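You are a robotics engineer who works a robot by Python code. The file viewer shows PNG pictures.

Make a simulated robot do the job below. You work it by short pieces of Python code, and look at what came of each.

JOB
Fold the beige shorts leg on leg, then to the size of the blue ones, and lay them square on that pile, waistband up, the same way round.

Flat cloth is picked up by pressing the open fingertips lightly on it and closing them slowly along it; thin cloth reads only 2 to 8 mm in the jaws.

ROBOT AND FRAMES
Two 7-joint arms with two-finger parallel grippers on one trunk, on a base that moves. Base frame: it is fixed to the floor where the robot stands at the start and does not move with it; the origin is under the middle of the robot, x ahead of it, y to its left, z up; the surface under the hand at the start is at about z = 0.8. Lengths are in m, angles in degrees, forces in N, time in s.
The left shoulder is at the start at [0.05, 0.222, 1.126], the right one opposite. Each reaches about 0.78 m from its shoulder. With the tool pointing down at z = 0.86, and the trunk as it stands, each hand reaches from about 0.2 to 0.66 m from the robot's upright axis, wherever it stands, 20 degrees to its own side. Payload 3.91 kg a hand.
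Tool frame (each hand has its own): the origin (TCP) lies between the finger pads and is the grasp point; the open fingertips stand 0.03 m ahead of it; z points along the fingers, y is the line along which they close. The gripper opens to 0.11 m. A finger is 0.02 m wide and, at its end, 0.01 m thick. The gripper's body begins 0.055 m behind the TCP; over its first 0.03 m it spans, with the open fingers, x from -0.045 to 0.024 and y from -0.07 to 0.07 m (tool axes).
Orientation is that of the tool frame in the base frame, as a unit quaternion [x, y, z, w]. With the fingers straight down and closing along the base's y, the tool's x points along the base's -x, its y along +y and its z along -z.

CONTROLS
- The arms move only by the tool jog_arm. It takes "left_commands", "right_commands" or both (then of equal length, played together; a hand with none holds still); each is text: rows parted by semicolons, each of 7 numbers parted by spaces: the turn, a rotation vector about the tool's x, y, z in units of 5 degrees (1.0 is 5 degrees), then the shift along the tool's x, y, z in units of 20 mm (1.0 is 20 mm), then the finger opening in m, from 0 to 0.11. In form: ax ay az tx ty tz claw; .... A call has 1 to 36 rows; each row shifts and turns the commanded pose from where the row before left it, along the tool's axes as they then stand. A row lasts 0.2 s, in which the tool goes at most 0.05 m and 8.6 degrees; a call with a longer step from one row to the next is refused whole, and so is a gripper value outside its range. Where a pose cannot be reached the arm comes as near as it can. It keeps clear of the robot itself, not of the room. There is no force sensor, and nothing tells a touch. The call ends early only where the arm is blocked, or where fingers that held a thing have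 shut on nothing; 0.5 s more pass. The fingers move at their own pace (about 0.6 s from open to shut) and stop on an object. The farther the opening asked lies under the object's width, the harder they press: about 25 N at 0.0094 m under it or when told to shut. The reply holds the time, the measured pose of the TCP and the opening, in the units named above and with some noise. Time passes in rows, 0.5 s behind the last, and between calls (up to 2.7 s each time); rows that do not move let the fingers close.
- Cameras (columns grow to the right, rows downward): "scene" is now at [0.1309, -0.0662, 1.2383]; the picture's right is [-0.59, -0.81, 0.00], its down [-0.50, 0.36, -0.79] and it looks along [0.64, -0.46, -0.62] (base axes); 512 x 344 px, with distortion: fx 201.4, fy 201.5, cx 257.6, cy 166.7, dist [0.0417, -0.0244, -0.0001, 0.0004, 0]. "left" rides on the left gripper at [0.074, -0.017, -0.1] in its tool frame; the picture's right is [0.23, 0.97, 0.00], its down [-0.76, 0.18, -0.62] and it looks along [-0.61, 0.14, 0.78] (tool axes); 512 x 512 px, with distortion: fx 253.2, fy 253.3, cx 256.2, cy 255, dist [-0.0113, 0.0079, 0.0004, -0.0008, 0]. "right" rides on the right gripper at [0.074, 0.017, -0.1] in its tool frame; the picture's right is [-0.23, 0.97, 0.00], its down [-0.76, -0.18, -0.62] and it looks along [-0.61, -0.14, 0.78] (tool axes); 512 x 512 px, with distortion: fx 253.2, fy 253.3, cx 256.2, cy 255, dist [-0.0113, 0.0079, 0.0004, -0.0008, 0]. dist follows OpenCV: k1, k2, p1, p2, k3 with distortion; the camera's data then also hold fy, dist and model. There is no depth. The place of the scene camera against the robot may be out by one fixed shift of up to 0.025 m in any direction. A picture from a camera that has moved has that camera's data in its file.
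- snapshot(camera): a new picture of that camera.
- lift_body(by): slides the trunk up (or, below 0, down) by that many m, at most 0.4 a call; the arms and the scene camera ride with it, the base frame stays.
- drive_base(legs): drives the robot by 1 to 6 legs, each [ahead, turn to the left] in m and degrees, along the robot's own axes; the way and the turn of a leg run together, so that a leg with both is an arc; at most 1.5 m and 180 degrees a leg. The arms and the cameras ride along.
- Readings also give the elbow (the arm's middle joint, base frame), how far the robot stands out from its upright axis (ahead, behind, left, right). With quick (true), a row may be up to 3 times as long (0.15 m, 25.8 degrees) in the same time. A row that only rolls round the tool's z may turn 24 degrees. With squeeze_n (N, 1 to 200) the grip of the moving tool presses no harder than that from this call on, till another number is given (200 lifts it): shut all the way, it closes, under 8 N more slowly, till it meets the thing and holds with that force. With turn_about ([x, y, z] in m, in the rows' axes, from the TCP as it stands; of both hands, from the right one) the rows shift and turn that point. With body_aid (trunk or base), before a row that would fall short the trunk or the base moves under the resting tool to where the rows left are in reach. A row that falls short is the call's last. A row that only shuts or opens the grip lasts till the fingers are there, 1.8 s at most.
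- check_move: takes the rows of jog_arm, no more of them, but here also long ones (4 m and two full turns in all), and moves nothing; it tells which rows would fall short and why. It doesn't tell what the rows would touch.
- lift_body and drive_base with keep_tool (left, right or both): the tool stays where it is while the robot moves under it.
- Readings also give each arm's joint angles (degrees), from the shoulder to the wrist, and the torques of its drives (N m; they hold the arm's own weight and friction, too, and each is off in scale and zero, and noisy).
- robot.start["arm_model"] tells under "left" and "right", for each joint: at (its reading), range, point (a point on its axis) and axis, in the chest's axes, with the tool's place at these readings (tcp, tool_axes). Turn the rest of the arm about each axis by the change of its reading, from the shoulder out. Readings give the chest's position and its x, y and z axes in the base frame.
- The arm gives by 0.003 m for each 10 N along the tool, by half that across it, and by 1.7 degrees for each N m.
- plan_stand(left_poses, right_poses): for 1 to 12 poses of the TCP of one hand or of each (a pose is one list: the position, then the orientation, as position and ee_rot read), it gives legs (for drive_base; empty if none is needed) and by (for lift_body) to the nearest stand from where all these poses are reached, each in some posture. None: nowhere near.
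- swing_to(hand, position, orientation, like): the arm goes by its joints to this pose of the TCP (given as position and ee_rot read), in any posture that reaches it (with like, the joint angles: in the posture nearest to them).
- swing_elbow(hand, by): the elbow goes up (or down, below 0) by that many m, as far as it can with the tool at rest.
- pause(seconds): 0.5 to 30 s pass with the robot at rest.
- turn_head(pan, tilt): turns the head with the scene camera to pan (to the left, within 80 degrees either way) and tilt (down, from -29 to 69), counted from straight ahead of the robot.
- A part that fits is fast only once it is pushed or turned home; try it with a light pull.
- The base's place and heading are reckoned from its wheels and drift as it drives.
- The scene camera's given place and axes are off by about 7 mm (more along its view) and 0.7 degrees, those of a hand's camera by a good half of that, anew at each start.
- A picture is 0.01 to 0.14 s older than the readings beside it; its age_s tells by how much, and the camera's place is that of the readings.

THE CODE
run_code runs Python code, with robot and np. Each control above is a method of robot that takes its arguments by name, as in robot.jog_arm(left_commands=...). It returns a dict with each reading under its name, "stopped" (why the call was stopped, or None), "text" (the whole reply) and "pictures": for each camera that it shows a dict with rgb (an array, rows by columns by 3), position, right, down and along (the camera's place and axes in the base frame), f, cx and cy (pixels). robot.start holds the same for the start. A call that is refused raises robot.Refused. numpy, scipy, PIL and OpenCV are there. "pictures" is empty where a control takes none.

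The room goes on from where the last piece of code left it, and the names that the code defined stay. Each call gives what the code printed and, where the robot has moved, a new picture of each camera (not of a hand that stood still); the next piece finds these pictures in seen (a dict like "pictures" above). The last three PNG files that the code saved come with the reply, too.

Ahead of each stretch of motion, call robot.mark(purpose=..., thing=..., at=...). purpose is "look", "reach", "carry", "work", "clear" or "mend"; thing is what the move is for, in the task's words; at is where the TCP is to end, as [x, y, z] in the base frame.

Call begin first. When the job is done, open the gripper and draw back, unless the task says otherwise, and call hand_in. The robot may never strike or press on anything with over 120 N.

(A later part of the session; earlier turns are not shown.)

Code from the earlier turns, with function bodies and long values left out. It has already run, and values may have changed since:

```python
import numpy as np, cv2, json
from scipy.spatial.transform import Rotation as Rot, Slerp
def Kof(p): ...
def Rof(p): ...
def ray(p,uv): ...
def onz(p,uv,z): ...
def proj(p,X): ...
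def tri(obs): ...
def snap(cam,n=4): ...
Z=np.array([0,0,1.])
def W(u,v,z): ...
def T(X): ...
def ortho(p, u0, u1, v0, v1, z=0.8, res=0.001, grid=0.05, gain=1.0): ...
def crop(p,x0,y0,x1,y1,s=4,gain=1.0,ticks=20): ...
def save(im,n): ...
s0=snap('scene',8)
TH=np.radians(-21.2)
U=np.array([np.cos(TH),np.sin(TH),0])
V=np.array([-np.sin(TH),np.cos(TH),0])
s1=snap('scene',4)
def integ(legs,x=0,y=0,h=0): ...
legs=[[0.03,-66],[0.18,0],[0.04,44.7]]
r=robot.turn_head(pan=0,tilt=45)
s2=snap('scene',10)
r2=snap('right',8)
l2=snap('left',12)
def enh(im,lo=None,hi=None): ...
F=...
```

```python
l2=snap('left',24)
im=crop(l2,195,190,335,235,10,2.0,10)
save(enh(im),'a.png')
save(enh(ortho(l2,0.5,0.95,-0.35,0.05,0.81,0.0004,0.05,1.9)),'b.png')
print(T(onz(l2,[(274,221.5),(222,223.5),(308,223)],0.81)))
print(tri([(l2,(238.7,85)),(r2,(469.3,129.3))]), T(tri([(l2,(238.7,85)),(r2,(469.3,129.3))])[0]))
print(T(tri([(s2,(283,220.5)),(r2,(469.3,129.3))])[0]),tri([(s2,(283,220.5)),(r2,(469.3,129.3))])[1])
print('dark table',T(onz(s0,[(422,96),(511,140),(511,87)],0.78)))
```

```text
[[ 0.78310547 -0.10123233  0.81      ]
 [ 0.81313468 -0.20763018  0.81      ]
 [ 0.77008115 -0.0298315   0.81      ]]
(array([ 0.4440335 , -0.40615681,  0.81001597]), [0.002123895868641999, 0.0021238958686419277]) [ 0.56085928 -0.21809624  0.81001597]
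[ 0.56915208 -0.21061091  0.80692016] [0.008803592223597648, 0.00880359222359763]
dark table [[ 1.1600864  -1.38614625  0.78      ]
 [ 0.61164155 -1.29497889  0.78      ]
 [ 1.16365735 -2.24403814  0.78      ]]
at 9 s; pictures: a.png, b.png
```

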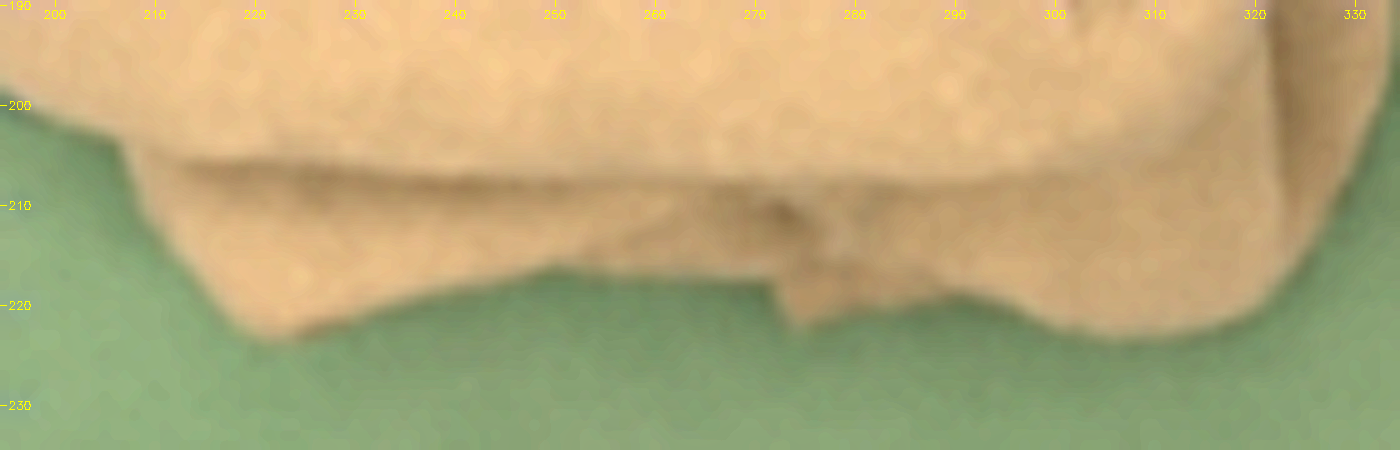

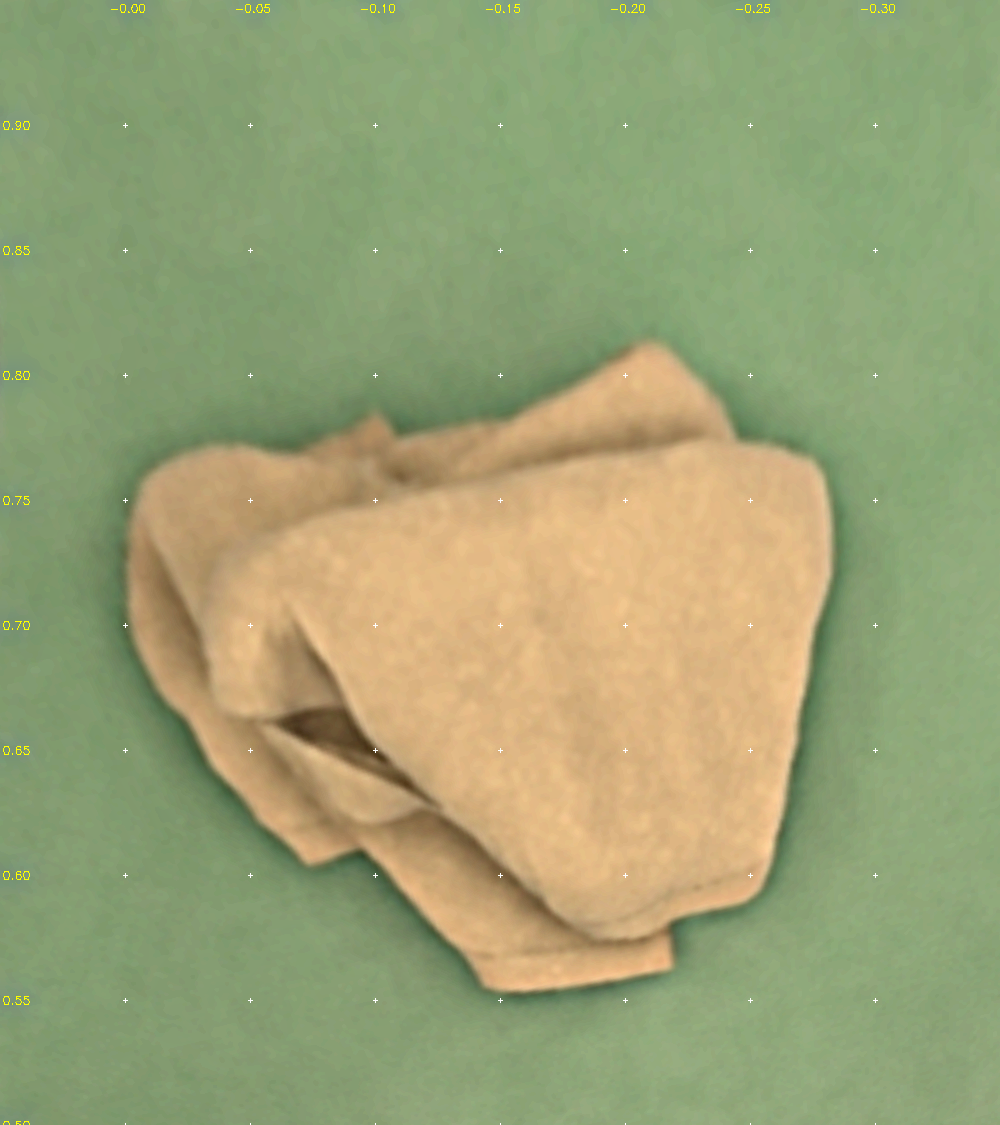

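```python
from scipy.interpolate import PchipInterpolator, CubicSpline
from scipy.optimize import least_squares
AM=robot.start['arm_model']
RT=np.stack([U,V,Z],1)   # table->base
R0=np.array([[-1,0,0],[0,1,0],[0,0,-1.]])
def ORI(yaw=0,tilt=0,tdir=0):
    """tool down, yawed; then fingers leaned by tilt toward table heading tdir"""
    R=Rot.from_euler('z',yaw,degrees=True).as_matrix()@R0
    a=np.radians(tdir); ax=np.array([np.sin(a),-np.cos(a),0])
    return RT@Rot.from_rotvec(ax*np.radians(tilt)).as_matrix()@R
last=r
CMD={}
def sync(res,hands=('left','right')):
    for h in hands:
        CMD[h]=(np.array(res[h+'_position'],float),Rot.from_quat(res[h+'_ee_rot']).as_matrix(),CMD.get(h,(0,0,0.11))[2])
sync(r)
def fk(h,q):
    m=AM[h];R=np.eye(3);t=np.zeros(3);pts=[]
    for i in range(7):
        p=np.array(m['point'][i]);a=np.array(m['axis'][i]);a=a/np.linalg.norm(a)
        pts.append(R@p+t)
        Ri=Rot.from_rotvec(a*np.radians(q[i]-m['at'][i])).as_matrix()
        t=t+R@(p-Ri@p);R=R@Ri
    return R@np.array(m['tcp'])+t,R@np.array(m['tool_axes']).T,np.array(pts)
for h in('left','right'):
    p,R,pts=fk(h,r[h+'_joint angles']);C=np.array(r['chest axes']).T
    print(h,C@p+r['chest position'],r[h+'_position'],C@pts[3]+r['chest position'],r[h+'_elbow'])
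def desc(res):
    out=[]
    for h in('left','right'):
        R=RT.T@Rot.from_quat(res[h+'_ee_rot']).as_matrix()
        out.append('%s T=%s z=%s y=%s w=%.4f q=%s el=%s'%(h,T(res[h+'_position']).round(4),R[:,2].round(2),R[:,1].round(2),res[h+'_gripper_width'],res[h+'_joint angles'],T(res[h+'_elbow']).round(2)))
    out.append('t=%s stopped=%s chest=%s head=%.1f'%(res['time_s'],res['stopped'],T(res['chest position']).round(3),res['robot x, y, heading'][2]-np.degrees(TH)))
    print('\n'.join(out))
def path(h,wps,start=None):
    """wps: list of (n_rows_cumulative, (u,v,z), R, claw). Smooth (pchip) in time; returns per-row poses."""
    p0,R0_,c0=start or CMD[h]
    ts=[0]+[w[0] for w in wps]
    P=[p0]+[W(*w[1]) for w in wps];Rs=[R0_]+[w[2] for w in wps];cs_=[c0]+[w[3] for w in wps]
    tt=np.arange(1,ts[-1]+1)
    def pc(Y):
        Y=np.array(Y,float)
        return PchipInterpolator([-1]+ts+[ts[-1]+1],np.concatenate([Y[:1],Y,Y[-1:]]))(tt)
    Pt=pc(np.array(P)@RT)@RT.T
    ang=np.r_[0,np.cumsum([Rot.from_matrix(Rs[i].T@Rs[i+1]).magnitude()+1e-6 for i in range(len(Rs)-1)])]
    Rt=Slerp(ang,Rot.from_matrix(np.array(Rs)))(np.clip(pc(ang),0,ang[-1])).as_matrix()
    ct=np.interp(tt,ts,cs_)
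    return [(Pt[i],Rt[i],ct[i]) for i in range(len(tt))]
def rows(h,poses,start=None):
    p,R,_=start or CMD[h];out=[];ms=0;ma=0
    for q,S,c in poses:
        a=Rot.from_matrix(R.T@S).as_rotvec(degrees=True);d=R.T@(q-p)
        ms=max(ms,np.linalg.norm(d));ma=max(ma,np.linalg.norm(a))
        out.append(' '.join('%.4f'%x for x in [*(a/5),*(d/0.02),min(max(c,0),0.11)]));p,R=q,S
    return '; '.join(out),ms,ma
def args(L,Rr):
    kw={}
    for h,ps in(('left',L),('right',Rr)):
        if ps:
            s,ms,ma=rows(h,ps);kw[h+'_commands']=s
            print(h,'rows',len(ps),'max step %.3f m %.1f deg'%(ms,ma))
    return kw
def chk(L=None,Rr=None):
    res=robot.check_move(**args(L,Rr));print(res['text'][:1500]);return res
LOG=[]
def go(L=None,Rr=None,**k):
    global last
    res=robot.jog_arm(**args(L,Rr),**k);last=res;LOG.append(res)
    for h,ps in(('left',L),('right',Rr)):
        if ps:
            e=np.array(res[h+'_position'])-ps[-1][0]
            ea=np.degrees(Rot.from_matrix(ps[-1][1].T@Rot.from_quat(res[h+'_ee_rot']).as_matrix()).magnitude())
            print(h,'err',T(e).round(4),'ang %.2f'%ea,'tq',res[h+'_joint torques'])
            CMD[h]=ps[-1]
            if res['stopped'] or np.linalg.norm(e)>0.01: sync(res,(h,)); print('   resynced',h)
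    desc(res)
    if res['stopped']: print(res['text'])
    return res
desc(r)
L=path('left',[(8,(0.60,-0.07,1.03),ORI(-30),0.08),(14,(0.61,-0.065,0.93),ORI(-52),0.06)])
Rr=path('right',[(8,(0.56,-0.33,1.03),ORI(-10),0.08),(14,(0.60,-0.26,0.95),ORI(-15),0.07)])
x=chk(L,Rr);print([k for k in x])
```

```text
left [ 0.48829016 -0.38674272  1.17296885] [0.4882, -0.3867, 1.1729] [ 0.46856203 -0.10266604  1.31414533] [0.469, -0.103, 1.314]
right [ 0.26055216 -0.65559468  1.10948139] [0.2607, -0.6558, 1.1096] [-0.01987979 -0.68817008  1.23934374] [-0.02, -0.688, 1.239]
left T=[ 0.595  -0.184   1.1729] z=[ 0.  0. -1.] y=[0. 1. 0.] w=0.1098 q=[129.7, 4.3, -98.5, 72.7, 129.2, -97.2, 68.0] el=[0.47 0.07 1.31]
right T=[ 0.4802 -0.5171  1.1096] z=[ 0.  0. -1.] y=[0. 1. 0.] w=0.1098 q=[15.9, 111.6, 8.6, 120.0, -58.9, 100.0, -148.7] el=[ 0.23 -0.65  1.24]
t=9.4 stopped=None chest=[ 0.192 -0.151  1.126] head=0.3
left rows 14 max step 0.031 m 5.0 deg
right rows 14 max step 0.037 m 1.7 deg
right hand would fall short: row 13, 14 (row 13: joint 1, 2 at its end (1 is at the shoulder); short by 0.005 m and 0.0 degrees; the last pose is in reach with the trunk moved by 0.05 m; with body_aid the robot looks for a place from which the rows are in reach)
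['stopped', 'text', 'right hand would fall short', 'pictures']
at 9 s; pictures: scene
```

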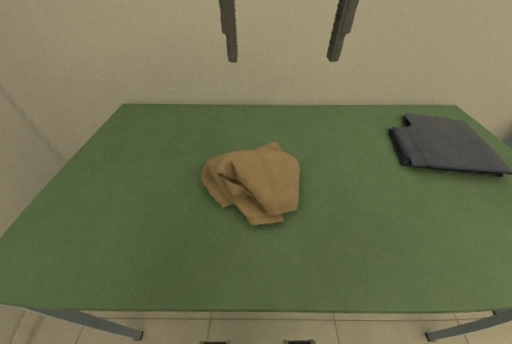

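```python
def rod(a,t):
    K=np.array([[0,-a[2],a[1]],[a[2],0,-a[0]],[-a[1],a[0],0]]);return np.eye(3)+np.sin(t)*K+(1-np.cos(t))*K@K
AMn={h:(np.array(AM[h]['point']),np.array(AM[h]['axis'])/np.linalg.norm(AM[h]['axis'],axis=1,keepdims=True),np.array(AM[h]['at']),np.array(AM[h]['range'])) for h in AM}
def fk2(h,q):
    P,A,at,_=AMn[h];R=np.eye(3);t=np.zeros(3);pts=[];ax=[]
    for i in range(7):
        pts.append(R@P[i]+t);ax.append(R@A[i])
        Ri=rod(A[i],np.radians(q[i]-at[i]));t=t+R@(P[i]-Ri@P[i]);R=R@Ri
    return R@np.array(AM[h]['tcp'])+t,R@np.array(AM[h]['tool_axes']).T,np.array(pts),np.array(ax)
def ik(h,p,R,q0,it=80,center=0.0):
    """p,R in chest frame"""
    rg=AMn[h][3];q=np.array(q0,float);mid=rg.mean(1);half=(rg[:,1]-rg[:,0])/2
    for k in range(it):
        x,S,pts,ax=fk2(h,q)
        e=np.r_[p-x,0.2*Rot.from_matrix(R@S.T).as_rotvec()]
        if np.linalg.norm(e)<2e-4 and (center==0 or k>25): break
        J=np.r_[np.cross(ax,x-pts).T,0.2*ax.T]
        Ji=J.T@np.linalg.inv(J@J.T+1e-4*np.eye(6))
        dq=Ji@e
        if center and k<it-15: dq+=(np.eye(7)-Ji@J)@(-center*((q-mid)/half)**5)
        m=np.abs(dq).max()
        if m>0.3:dq*=0.3/m
        q=np.clip(q+np.degrees(dq),rg[:,0]+2,rg[:,1]-2)
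    return q,np.linalg.norm(e),pts
def tochest(pT,R,base=None):
    """base=(u,v,heading,chest z) in table frame"""
    if base is None:
        C=np.array(last['chest axes']).T;c=np.array(last['chest position'])
    else:
        C=RT@Rot.from_euler('z',base[2],degrees=True).as_matrix();c=W(base[0],base[1],base[3])
    return C.T@(W(*pT)-c),C.T@R
rng=np.random.default_rng(0)
def sols(h,pT,R,base=None,n=40):
    p,Rc=tochest(pT,R,base);rg=AMn[h][3];out=[]
    for i in range(n):
        q,e,pts=ik(h,p,Rc,rng.uniform(rg[:,0],rg[:,1]),center=0.3)
        if e<1e-3 and not any(np.abs(q-o[0]).max()<15 for o in out):
            out.append((q,pts[3],np.min(np.minimum(q-rg[:,0],rg[:,1]-q))))
    for q,el,m in sorted(out,key=lambda o:-o[2]): print('  ',q.round(0),'elbow',el.round(2),'margin %.0f'%m)
for h,pT,R in [('right',(0.6,-0.26,0.85),ORI(-15)),('right',(0.6,-0.26,0.85),ORI(75)),('right',(0.52,-0.37,0.83),ORI(-90)),('right',(0.87,-0.37,0.83),ORI(-90,20)),('right',(0.6,-0.4,1.35),ORI(-90,60)),('left',(0.61,-0.065,0.83),ORI(-52)),('left',(0.6,0.1,1.35),ORI(-90,60))]:
    print(h,pT);sols(h,pT,R)
```

```text
right (0.6, -0.26, 0.85)
   [  92.   33. -109.  106.   87.  -73.   89.] elbow [ 0.31 -0.37  0.  ] margin 38
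   [  97.   31. -115.  106.  -90.   68.  -91.] elbow [ 0.31 -0.36  0.02] margin 32
   [  71.   34.  -83.  106. -106.   90.  -95.] elbow [ 0.29 -0.37 -0.08] margin 25
   [  58.   32.  -67.  106.   65. -101.   81.] elbow [ 0.28 -0.36 -0.13] margin 14
right (0.6, -0.26, 0.85)
   [  85.   34. -101.  106.   82.  -78.   -2.] elbow [ 0.31 -0.37 -0.02] margin 37
   [ 69.  34. -81. 106.  72. -92.  -5.] elbow [ 0.29 -0.37 -0.09] margin 23
right (0.52, -0.37, 0.83)
   [ 40.  57. -57. 127.  63. -96. 151.] elbow [ 0.17 -0.46 -0.13] margin 17
   [  68.   61.  -89.  127. -109.   82.  -23.] elbow [ 0.2  -0.47 -0.06] margin 17
   [  46.   59.  -64.  127. -114.   93.  -27.] elbow [ 0.18 -0.47 -0.11] margin 17
   [ 66.  61. -87. 127.  70. -83. 157.] elbow [ 0.2  -0.47 -0.06] margin 15
   [-60. 139.  29. 127. -95.  45. -14.] elbow [ 0.26 -0.41  0.1 ] margin 6
   [-62. 137.  31. 127.  84. -47. 166.] elbow [ 0.26 -0.42  0.09] margin 4
right (0.87, -0.37, 0.83)
   [  75.   15.  -80.   31. -109.   62.  -72.] elbow [ 0.33 -0.28 -0.07] margin 29
   [  82.   15. -103.   31.  -88.   56.  -71.] elbow [ 0.34 -0.28 -0.05] margin 29
   [ 72.  14. -65.  31.  58. -66. 106.] elbow [ 0.33 -0.27 -0.08] margin 29
   [ 79.  15. -92.  31.  82. -59. 109.] elbow [ 0.34 -0.28 -0.06] margin 29
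   [ 64.   5. -21.  31.  19. -73.  96.] elbow [ 0.33 -0.24 -0.11] margin 28
   [  69.  -12.   52.   31.  133.   68. -103.] elbow [ 0.33 -0.17 -0.09] margin 11
   [ 78. -16.  90.  31. -81. -59.  72.] elbow [ 0.34 -0.16 -0.06] margin 7
   [  79.  -16.   93.   31.   97.   59. -108.] elbow [ 0.34 -0.16 -0.06] margin 7
right (0.6, -0.4, 1.35)
   [-24. 123.  81. 109.  92. -85. 141.] elbow [ 0.13 -0.46  0.16] margin 24
   [ -7. 127.  59. 109.  99. -74. 140.] elbow [ 0.08 -0.45  0.19] margin 20
   [ -7. 127.  59. 109. -80.  74. -40.] elbow [ 0.08 -0.45  0.19] margin 20
   [137.  56. -75. 109. -96.  96. -39.] elbow [ 0.17 -0.46  0.14] margin 19
   [136.  56. -74. 109.  84. -96. 141.] elbow [ 0.17 -0.46  0.13] margin 19
   [  6. 134.  41. 109. 108. -64. 137.] elbow [ 0.04 -0.43  0.22] margin 13
   [  6. 134.  41. 109. -72.  63. -43.] elbow [ 0.04 -0.43  0.22] margin 13
left (0.61, -0.065, 0.83)
   [ 74.  30. -90. 100.  75. -85.  20.] elbow [ 0.31  0.35 -0.07] margin 30
   [ 60.  28. -73. 100.  65. -96.  15.] elbow [ 0.29  0.34 -0.13] margin 19
   [  87.   28. -106.  100.  -96.   73. -158.] elbow [ 0.32  0.35 -0.02] margin 14
left (0.6, 0.1, 1.35)
   [140.  57. -78. 109. -94.  94. 141.] elbow [0.16 0.46 0.14] margin 21
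   [ -3. 128.  54. 109. 101. -72. -40.] elbow [0.07 0.45 0.19] margin 19
   [  5. 132.  43. 109. -73.  65. 138.] elbow [0.05 0.43 0.21] margin 15
   [ 127.   54.  -62.  109.   80. -102.  -40.] elbow [0.19 0.45 0.12] margin 13
   [ 126.   54.  -62.  109. -100.  102.  140.] elbow [0.2  0.45 0.12] margin 13
at 9 s; pictures: none, as the robot has not moved
```

```python
L=path('left',[(10,(0.60,0.04,1.03),ORI(-65),0.08)])
chk(L)
robot.mark(purpose="reach",thing="beige shorts (lower hem)",at=W(0.60,0.04,1.03).tolist())
go(L)
sols('right',(0.60,-0.26,0.97),ORI(-78))
```

```text
left rows 10 max step 0.039 m 9.6 deg
every row is in reach
left rows 10 max step 0.039 m 9.6 deg
Traceback (most recent call last):
  File "code12", line 5, in <module>
    go(L)
    ~~^^^
  File "code10", line 69, in go
    res=robot.jog_arm(**args(L,Rr),**k);last=res;LOG.append(res)
Refused: row 4 steps farther than a row can; nothing moved
at 9 s; pictures: scene
```

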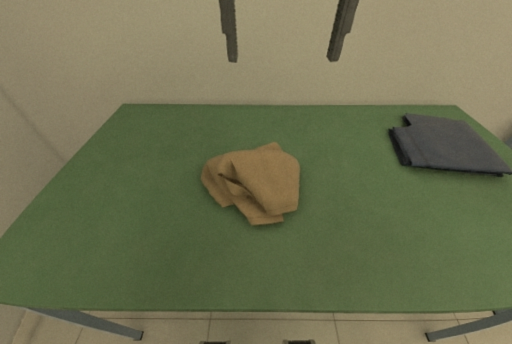

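```python
L=path('left',[(12,(0.60,0.04,1.03),ORI(-65),0.08)])
go(L)
sols('right',(0.60,-0.26,0.97),ORI(-78))
```

```text
left rows 12 max step 0.033 m 8.0 deg
left err [-0.0002  0.     -0.0003] ang 0.25 tq [8.63, -2.2, 6.29, -2.31, 0.23, -0.16, -0.04]
left T=[0.5998 0.04   1.0297] z=[-0. -0. -1.] y=[ 0.91  0.42 -0.  ] w=0.0798 q=[113.0, 48.3, -100.4, 109.5, 106.8, -91.5, -4.9] el=[0.44 0.28 1.21]
right T=[ 0.4802 -0.5171  1.1096] z=[ 0.  0. -1.] y=[0. 1. 0.] w=0.1098 q=[15.9, 111.5, 8.6, 120.0, -59.0, 100.0, -148.6] el=[ 0.23 -0.65  1.24]
t=12.1 stopped=None chest=[ 0.192 -0.151  1.126] head=0.3
   [ 104.   35. -100.  108.  -80.   85.  -30.] elbow [ 0.3  -0.38  0.06] margin 30
   [ 94.  35. -88. 108.  94. -93. 151.] elbow [ 0.3  -0.38  0.02] margin 21
   [ 91.  35. -85. 108. -87.  95. -29.] elbow [ 0.3  -0.38  0.01] margin 20
at 12 s; pictures: scene, left
```

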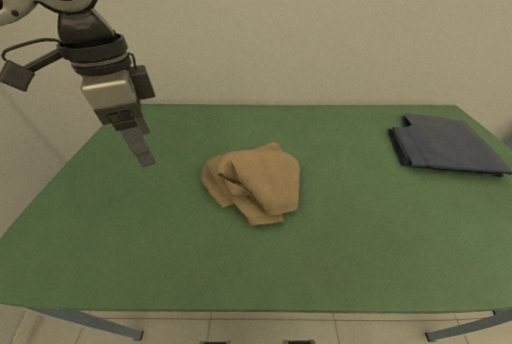

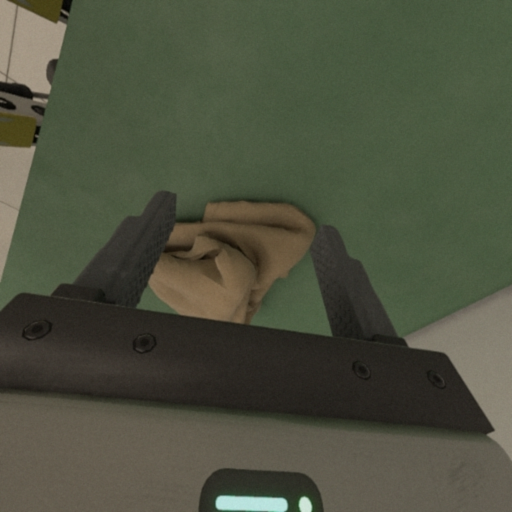

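```python
l3=snap('left',16); s3=snap('scene',6)
save(enh(crop(l3,140,185,330,330,6,2.0)),'a.png')
Rg=ORI(-78)
robot.mark(purpose="reach",thing="beige shorts (top hem)",at=W(0.60,-0.27,0.98).tolist())
last=robot.swing_to(hand='right',position=W(0.60,-0.27,0.98).tolist(),orientation=Rot.from_matrix(Rg).as_quat().tolist(),like=[95,35,-90,108,-86,92,-29])
desc(last);CMD['right']=(W(0.60,-0.27,0.98),Rg,0.11)
```

```text
left T=[0.5999 0.0398 1.0301] z=[-0. -0. -1.] y=[ 0.91  0.43 -0.  ] w=0.0798 q=[114.3, 48.1, -101.6, 109.3, 107.6, -91.1, -5.1] el=[0.44 0.28 1.21]
right T=[ 0.6005 -0.2692  0.9803] z=[ 0. -0. -1.] y=[0.98 0.21 0.  ] w=0.1098 q=[95.8, 36.7, -88.2, 108.2, -84.0, 93.7, -30.3] el=[ 0.49 -0.54  1.15]
t=15.4 stopped=None chest=[ 0.192 -0.151  1.124] head=0.3
at 15 s; pictures: scene, right, a.png
```

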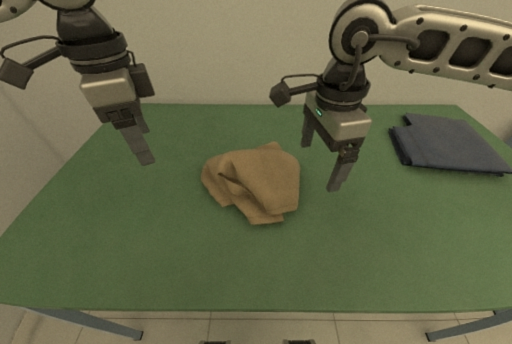

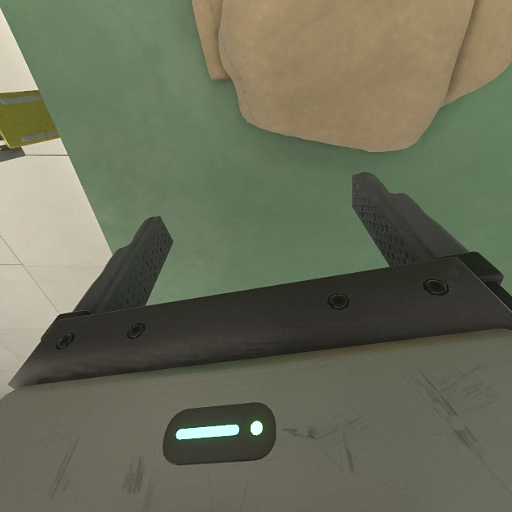

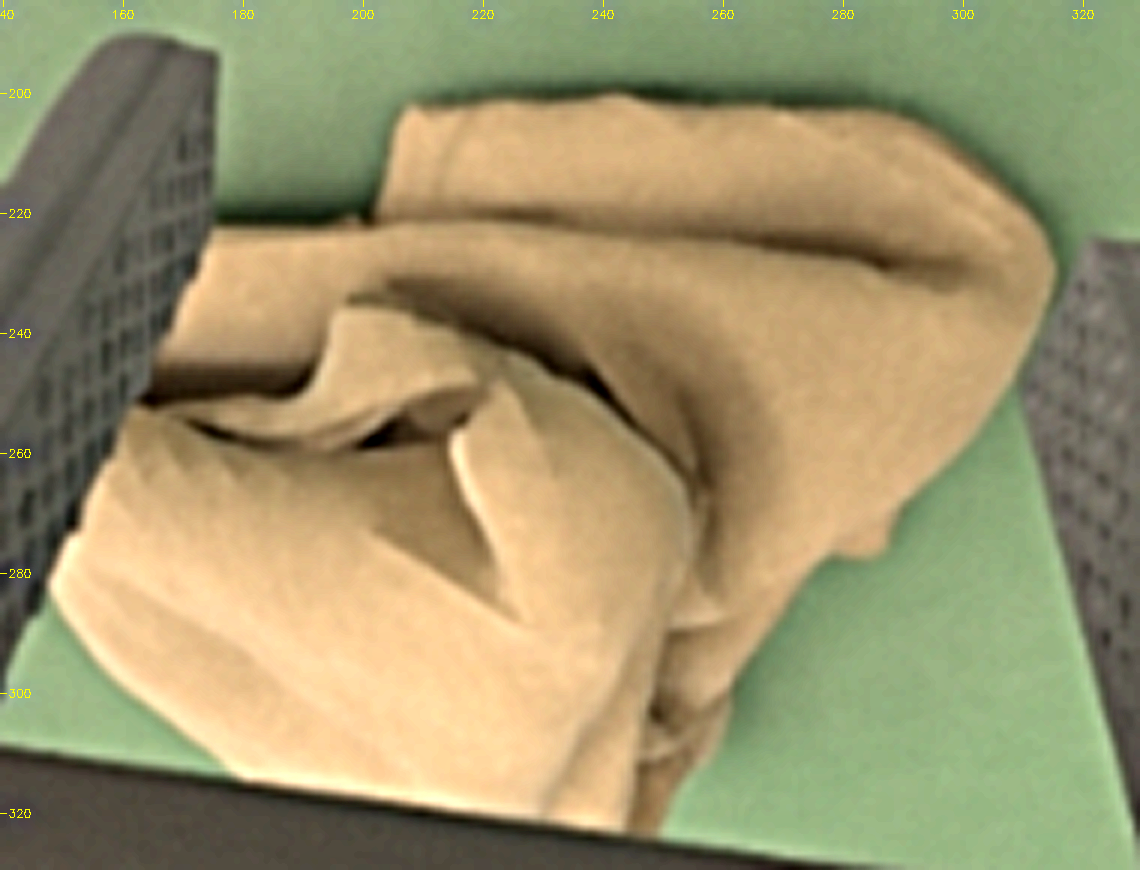

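```python
def toolpose(res,h): return np.array(res[h+'_position']),Rot.from_quat(res[h+'_ee_rot']).as_matrix(),res[h+'_gripper_width']
def tips(res,h):
    p,R,w=toolpose(res,h)
    return np.array([p+R@np.array([sx*0.01,sy*(w/2+dy),0.03]) for sy in(-1,1) for dy in (0,0.01) for sx in(-1,1)])
def cropm(p,x0,y0,x1,y1,s,gain,X=None,ticks=10,e=True):
    im=crop(p,x0,y0,x1,y1,s,gain,ticks)
    if e: im=enh(im)
    if X is not None:
        for u_,v_ in proj(p,X):
            cv2.circle(im,(int(round((u_-x0+.5)*s)),int(round((v_-y0+.5)*s))),2,(255,0,0),-1)
    return im
r4=snap('right',10); s4=snap('scene',12); l4=snap('left',12); res4=last
save(np.hstack([cropm(s4,125,115,165,175,12,1.8,tips(last,'left')),cropm(s4,290,135,360,195,12,1.8,tips(last,'right'))]),'a.png')
save(np.vstack([np.hstack([cropm(r4,130,205,190,255,10,1.8,tips(last,'right')),cropm(r4,340,162,400,212,10,1.8,tips(last,'right'))]),
 np.hstack([cropm(l4,135,180,195,230,10,2.4,tips(last,'left')),cropm(l4,298,213,358,263,10,2.4,tips(last,'left'))])]),'b.png')
save(cropm(r4,180,0,512,170,4,1.3,ticks=20),'c.png')
```

```text
at 15 s; pictures: a.png, b.png, c.png
```

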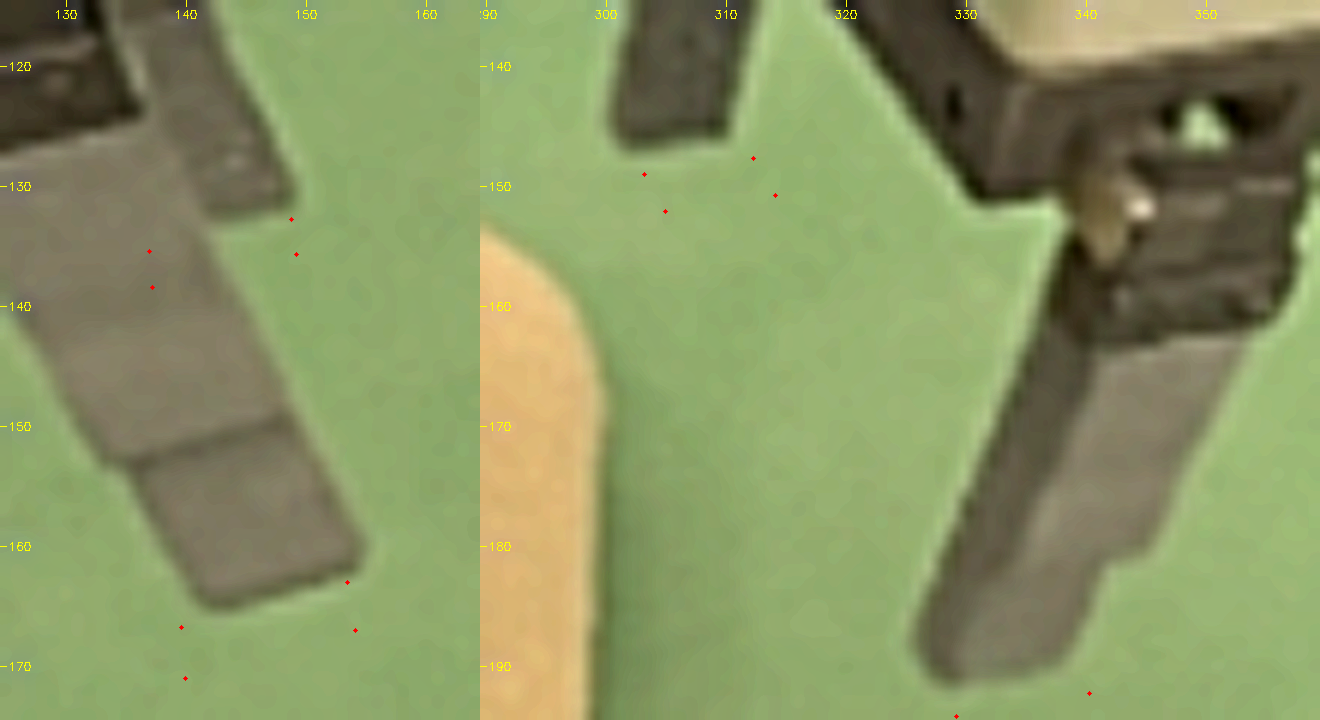

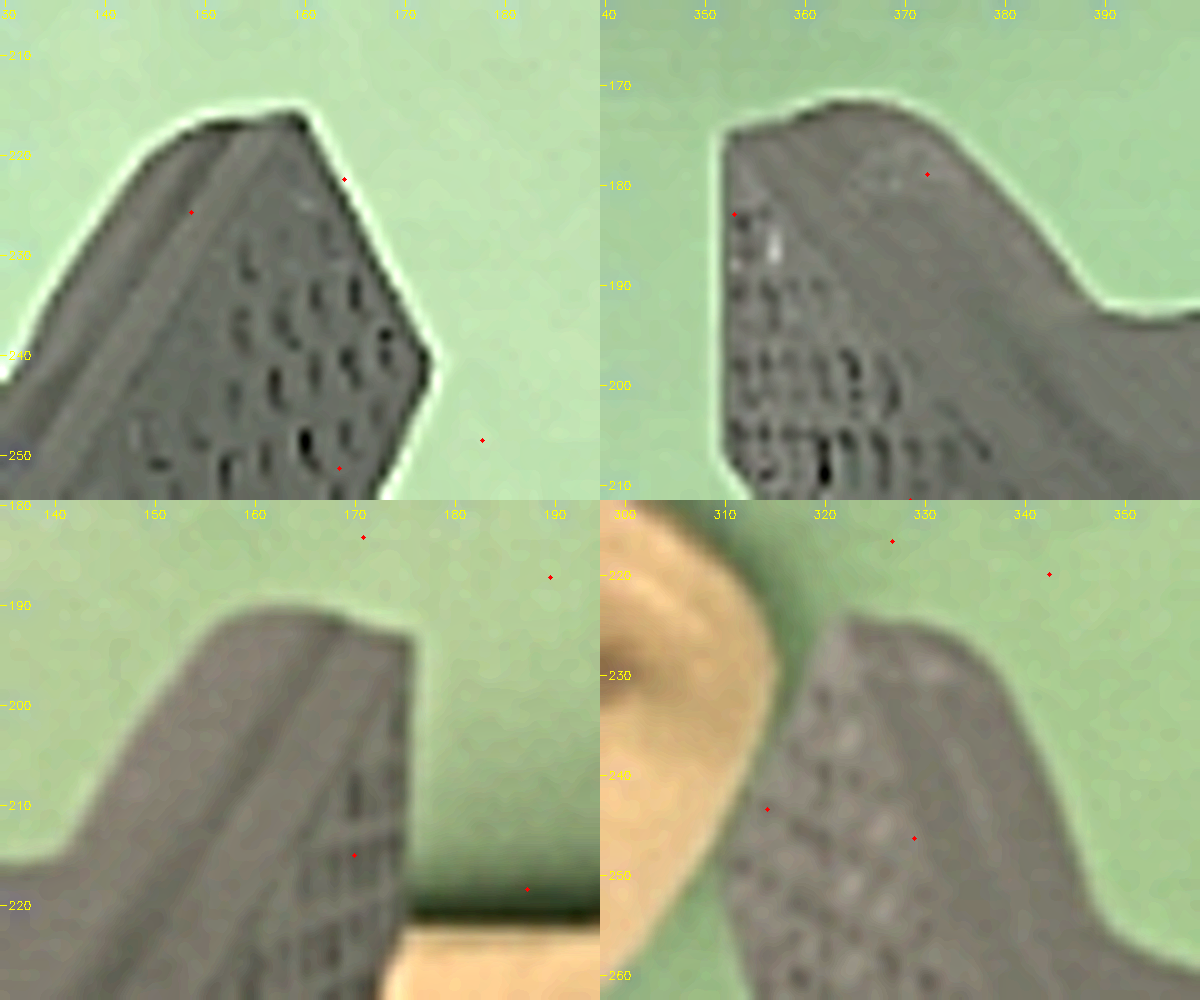

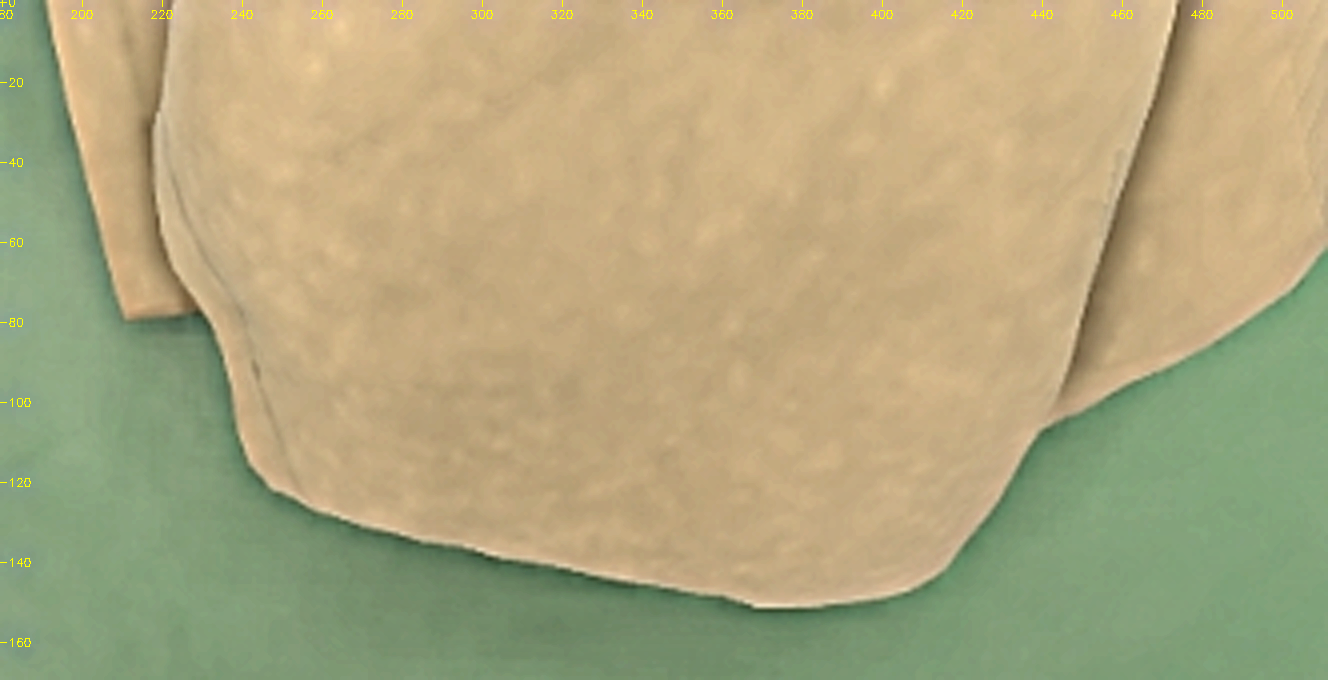

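```python
CAL={c:np.zeros(6) for c in('scene','left','right')}
def cal(p,cam,x=None):
    x=CAL[cam] if x is None else x
    R=Rof(p);q=dict(p);R2=R@Rot.from_rotvec(x[:3]).as_matrix()
    q['position']=np.array(p['position'])+R@x[3:];q['right'],q['down'],q['along']=R2.T
    return q
def edgepts(p,a,b,n=25,w=6):
    """subpixel green boundary between two rough pixels"""
    g=p['rgb'].astype(float);gr=(g[...,1]-0.5*(g[...,0]+g[...,2]))/(g.sum(2)/3+5)
    lum=g.sum(2)
    from scipy.ndimage import map_coordinates
    a=np.array(a,float);b=np.array(b,float);d=(b-a)/np.linalg.norm(b-a);nn=np.array([-d[1],d[0]]);out=[]
    for t in np.linspace(0,1,n):
        c=a+(b-a)*t;s=np.arange(-w,w+.01,.1);P=c+s[:,None]*nn
        v=map_coordinates(lum,[P[:,1],P[:,0]],order=1,mode='nearest');dv=np.abs(np.gradient(v))
        dv=np.convolve(dv,np.ones(9)/9,'same');out.append(P[np.argmax(dv)])
    return np.array(out)
E=[('far','scene',s2,edgepts(s2,(130,104.5),(450,105),12,3)),
   ('near','right',r2,edgepts(r2,(5,104),(320,20),10,4)),
   ('near','right',r4,edgepts(r4,(12,5),(113,262),10,5)),
   ('near','left',l3,edgepts(l3,(72,5),(8,255),10,5)),
   ('far','left',l2,edgepts(l2,(105,298),(355,335),8,4)),
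   ('far','left',l3,edgepts(l3,(410,334),(508,288),5,4)),
   ('lft','scene',s2,edgepts(s2,(120,108),(5,232),8,4)),
   ('lft','left',l2,edgepts(l2,(428,312),(508,233),5,4))]
PT={'A':[('scene',s2,(283,220.5)),('left',l2,(238.7,85)),('right',r2,(469.3,129.3)),('right',r4,(211,79.5))],
 'C':[('scene',s2,(222,206.8)),('left',l2,(318.7,136.7)),('left',l3,(206.5,202))],
 'F':[('left',l2,(274.3,222.3)),('left',l3,(286.7,277.5))],
 'Dm':[('scene',s2,(286.5,205.5)),('right',r2,(464.5,154)),('right',r4,(243.5,91))],
 'Pw':[('scene',s2,(411,164)),('right',r2,(246.7,262.7))]}
def tp(res,h,x,sy,dy=0):
    p,R,w=toolpose(res,h);return p+R@np.array([x,sy*(w/2+dy),0.03])
FT=[('right',r4,'right',1,-1,0,(159.7,215.5)),('right',r4,'right',-1,-1,0,(172.8,240.5)),('right',r4,'right',1,1,0,(351.7,174.5)),('right',r4,'right',-1,1,0,(351.6,207)),
('left',l4,'left',1,-1,0,(176,193)),('left',l4,'left',1,1,0,(322,223.7)),('left',l4,'left',-1,1,0,(309.3,249)),
('scene',s4,'left',0,-1,0.007,(148.1,163.6)),('scene',s4,'left',-1,1,0,(149,131.8)),('scene',s4,'right',0,1,0,(305.5,146.6)),('scene',s4,'right',0,-1,0.007,(332.7,191.2))]
names=list(PT);cams=['scene','left','right']
def resid(x):
    C={c:x[6*i:6*i+6] for i,c in enumerate(cams)};zt,th,un,uf,vl,hw=x[18:24];out=[]
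    for i,n in enumerate(names):
        for c,p,uv in PT[n]: out+=list((proj(cal(p,c,C[c]),x[24+3*i:27+3*i])[0]-uv)/0.7)
    for c,p,h,sx,sy,dy,uv in FT: out+=list((proj(cal(p,c,C[c]),tp(res4,h,sx*hw,sy,dy))[0]-uv)/1.0)
    for k,c,p,uv in E:
        q=cal(p,c,C[c]);X=T(onz(q,uv,zt));a=X[:,0]*np.cos(th)+X[:,1]*np.sin(th);b=-X[:,0]*np.sin(th)+X[:,1]*np.cos(th)
        d=np.linalg.norm(X-T(q['position']),axis=1)
        out+=list({'far':a-uf,'near':a-un,'lft':b-vl}[k]/(d*d/(q['position'][2]-zt)/q['f']*1.2))
    out+=list(C['scene']/np.r_[[0.012]*3,[0.014]*3])+list(C['left']/np.r_[[0.007]*3,[0.004]*3])+list(C['right']/np.r_[[0.007]*3,[0.004]*3])+[(hw-0.01)/0.001]
    return np.array(out)
x0=np.r_[np.zeros(18),0.8,0,0.41,1.12,0.41,0.01,np.concatenate([tri([(p,uv) for c,p,uv in PT[n]])[0] for n in names])]
sol=least_squares(resid,x0,loss='soft_l1',x_scale=0.01);x=sol.x
sd=np.sqrt(np.diag(np.linalg.inv(sol.jac.T@sol.jac)))
for i,c in enumerate(cams): CAL[c]=x[6*i:6*i+6];print(c,np.degrees(x[6*i:6*i+3]).round(2),(x[6*i+3:6*i+6]*1000).round(1))
print('zt,th,un,uf,vl,hw',x[18:24].round(4),sd[18:24].round(4))
for i,n in enumerate(names):print(n,T(x[24+3*i:27+3*i]).round(4),sd[24+3*i:27+3*i].round(4))
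print(resid(x).round(1))
```

```text
scene [-1.05  0.79  0.48] [ -1.8   2.5 -10.5]
left [ 0.05  0.2  -0.13] [ 4.3 -4.4  7.8]
right [ 0.39  0.11 -0.21] [1.5 5.2 2.5]
zt,th,un,uf,vl,hw [ 0.7942 -0.021   0.4013  1.1204  0.4326  0.0094] [0.0033 0.0043 0.0022 0.0061 0.0064 0.0003]
A [ 0.5621 -0.2142  0.8074] [0.0008 0.0009 0.0022]
C [ 0.6026 -0.0674  0.8039] [0.0009 0.001  0.0022]
F [ 0.7776 -0.0968  0.8144] [0.0016 0.0017 0.003 ]
Dm [ 0.5914 -0.2223  0.823 ] [0.0007 0.0007 0.0023]
Pw [ 0.7277 -0.5915  0.8188] [0.0046 0.004  0.0063]
[ 0.6 -0.1 -0.7 -0.3 -0.1  0.2  0.  -0.7  0.1  0.1  0.2 -0.2  0.2  0.2
 -0.   0.5 -0.3 -0.3 -0.5  0.4  0.1  0.2  0.   0.2  0.1  0.9  0.2  0.5
  0.2 -0.3  0.5  0.4 -0.2  0.5 -0.3 -0.5  0.3 -0.4 -0.4 -0.2  0.2  0.6
 -0.1 -0.3 -0.4  0.3  0.6 -0.1 -0.5 -1.6 -0.4 -0.1  0.1  0.3 -0.2 -0.1
  0.  -0.   0.  -0.   0.   0.1  0.3  0.1  0.3  0.1  0.3  0.1 -0.1  0.1
 -0.1 -0.3  5.1  5.   3.8  3.8 -1.  -0.8 -0.9 -0.6 -0.7 -2.5 -0.7 -0.3
 -0.2 -0.1  0.  -0.2  0.   0.2  0.3  0.2  0.1 -0.2 -0.3 -0.2 -0.1 -0.5
  2.9  2.3  0.  -0.  -0.2 -0.   0.1 -0.1 -0.  -0.1 -0.   0.1  0.2  0.2
  0.3 -0.1 -0.1 -0.1 -0.1 -0.1 -1.5  1.1  0.7 -0.1  0.2 -0.8  0.1  0.5
 -0.3  1.1 -1.1  1.9  1.   0.3 -0.5  0.4  1.3  0.6 -0.6]
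at 15 s; pictures: none, as the robot has not moved
```

```python
ZT=0.794
def shot(cam,n=6): return cal(snap(cam,n),cam)
g=(0.602,-0.236,0.834)
Rr=path('right',[(5,(0.602,-0.238,0.89),ORI(-76),0.06),(9,g,ORI(-76),0.06),(10,g,ORI(-76),0.06),(17,g,ORI(-76),0.0),(19,g,ORI(-76),0.0)])
chk(None,Rr)
robot.mark(purpose="reach",thing="beige shorts (top hem)",at=W(*g).tolist())
go(None,Rr)
```

```text
right rows 19 max step 0.025 m 0.6 deg
every row is in reach
right rows 19 max step 0.025 m 0.6 deg
right err [0.0015 0.001  0.003 ] ang 0.42 tq [7.64, 0.56, 3.97, 0.87, 0.23, 0.19, -0.04]
left T=[0.5994 0.0399 1.0302] z=[-0. -0. -1.] y=[ 0.91  0.43 -0.  ] w=0.0798 q=[114.3, 48.1, -101.6, 109.3, 107.6, -91.0, -5.0] el=[0.44 0.28 1.21]
right T=[ 0.6035 -0.235   0.837 ] z=[ 0.01  0.   -1.  ] y=[0.97 0.24 0.01] w=0.0091 q=[80.8, 29.5, -97.3, 102.5, -100.8, 80.3, -29.7] el=[ 0.51 -0.5   1.08]
t=20.8 stopped=None chest=[ 0.192 -0.151  1.124] head=0.3
at 21 s; pictures: scene, right
```

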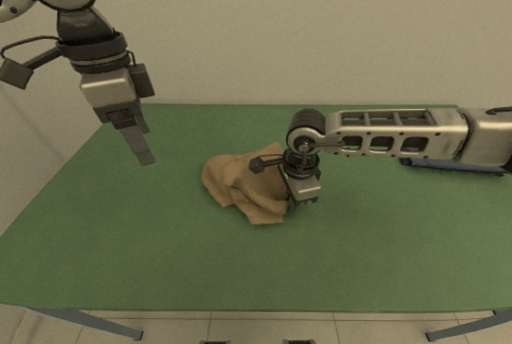

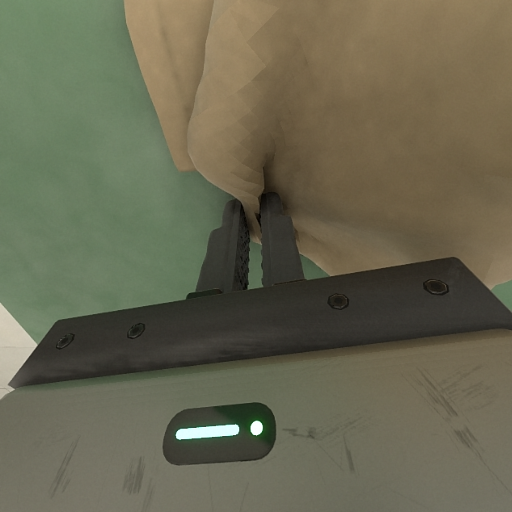

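```python
Rr=path('right',[(4,(0.60,-0.25,0.89),ORI(-76),0.0),(12,(0.60,-0.38,1.02),ORI(-85),0.0)])
L=path('left',[(12,(0.615,-0.05,0.94),ORI(-52),0.055)])
chk(L,Rr)
robot.mark(purpose="work",thing="beige shorts (open the heap)",at=W(0.60,-0.38,1.02).tolist())
go(L,Rr)
```

```text
left rows 12 max step 0.016 m 1.6 deg
right rows 12 max step 0.031 m 1.7 deg
every row is in reach
left rows 12 max step 0.016 m 1.6 deg
right rows 12 max step 0.031 m 1.7 deg
left err [ 0.0002 -0.0005 -0.0001] ang 0.26 tq [10.36, -0.23, 6.4, -1.66, -0.02, -0.01, -0.02]
right err [-0.0002  0.0001  0.0004] ang 0.15 tq [8.99, -0.67, 7.39, -1.13, 0.02, -0.02, 0.0]
left T=[ 0.6152 -0.0505  0.9399] z=[-0. -0. -1.] y=[ 0.79  0.61 -0.  ] w=0.0540 q=[102.7, 31.6, -105.0, 104.0, 98.8, -79.3, 18.1] el=[0.5  0.21 1.18]
right T=[ 0.5998 -0.3799  1.0204] z=[ 0.  0. -1.] y=[1.   0.09 0.  ] w=0.0068 q=[98.7, 55.0, -84.4, 110.5, -80.8, 99.9, -38.6] el=[ 0.43 -0.61  1.16]
t=23.8 stopped=None chest=[ 0.192 -0.151  1.126] head=0.3
at 24 s; pictures: scene, right, left
```

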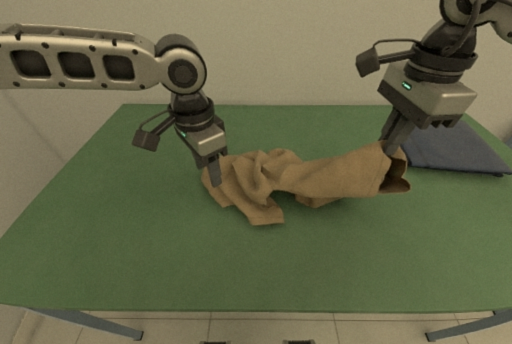

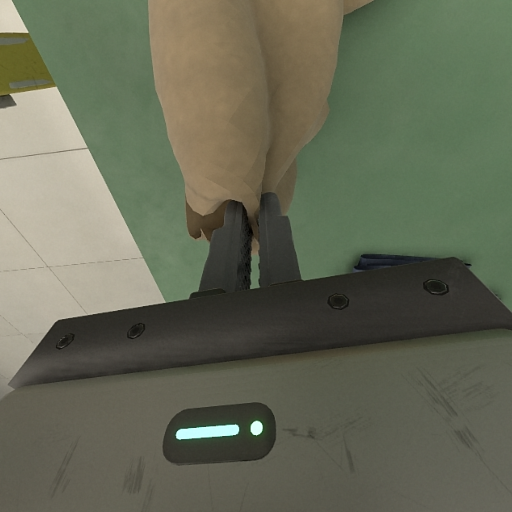

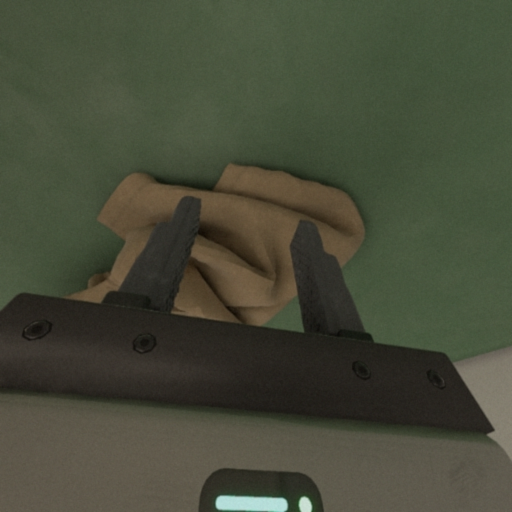

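```python
s5=shot('scene',10);l5=shot('left',12);r5=shot('right',6)
save(cropm(s5,190,125,425,240,6,1.7,ticks=20),'a.png')
save(cropm(l5,60,150,380,335,4,2.2,ticks=20),'b.png')
save(cropm(r5,130,0,390,280,3,1.4,ticks=20),'c.png')
```

```text
at 24 s; pictures: a.png, b.png, c.png
```

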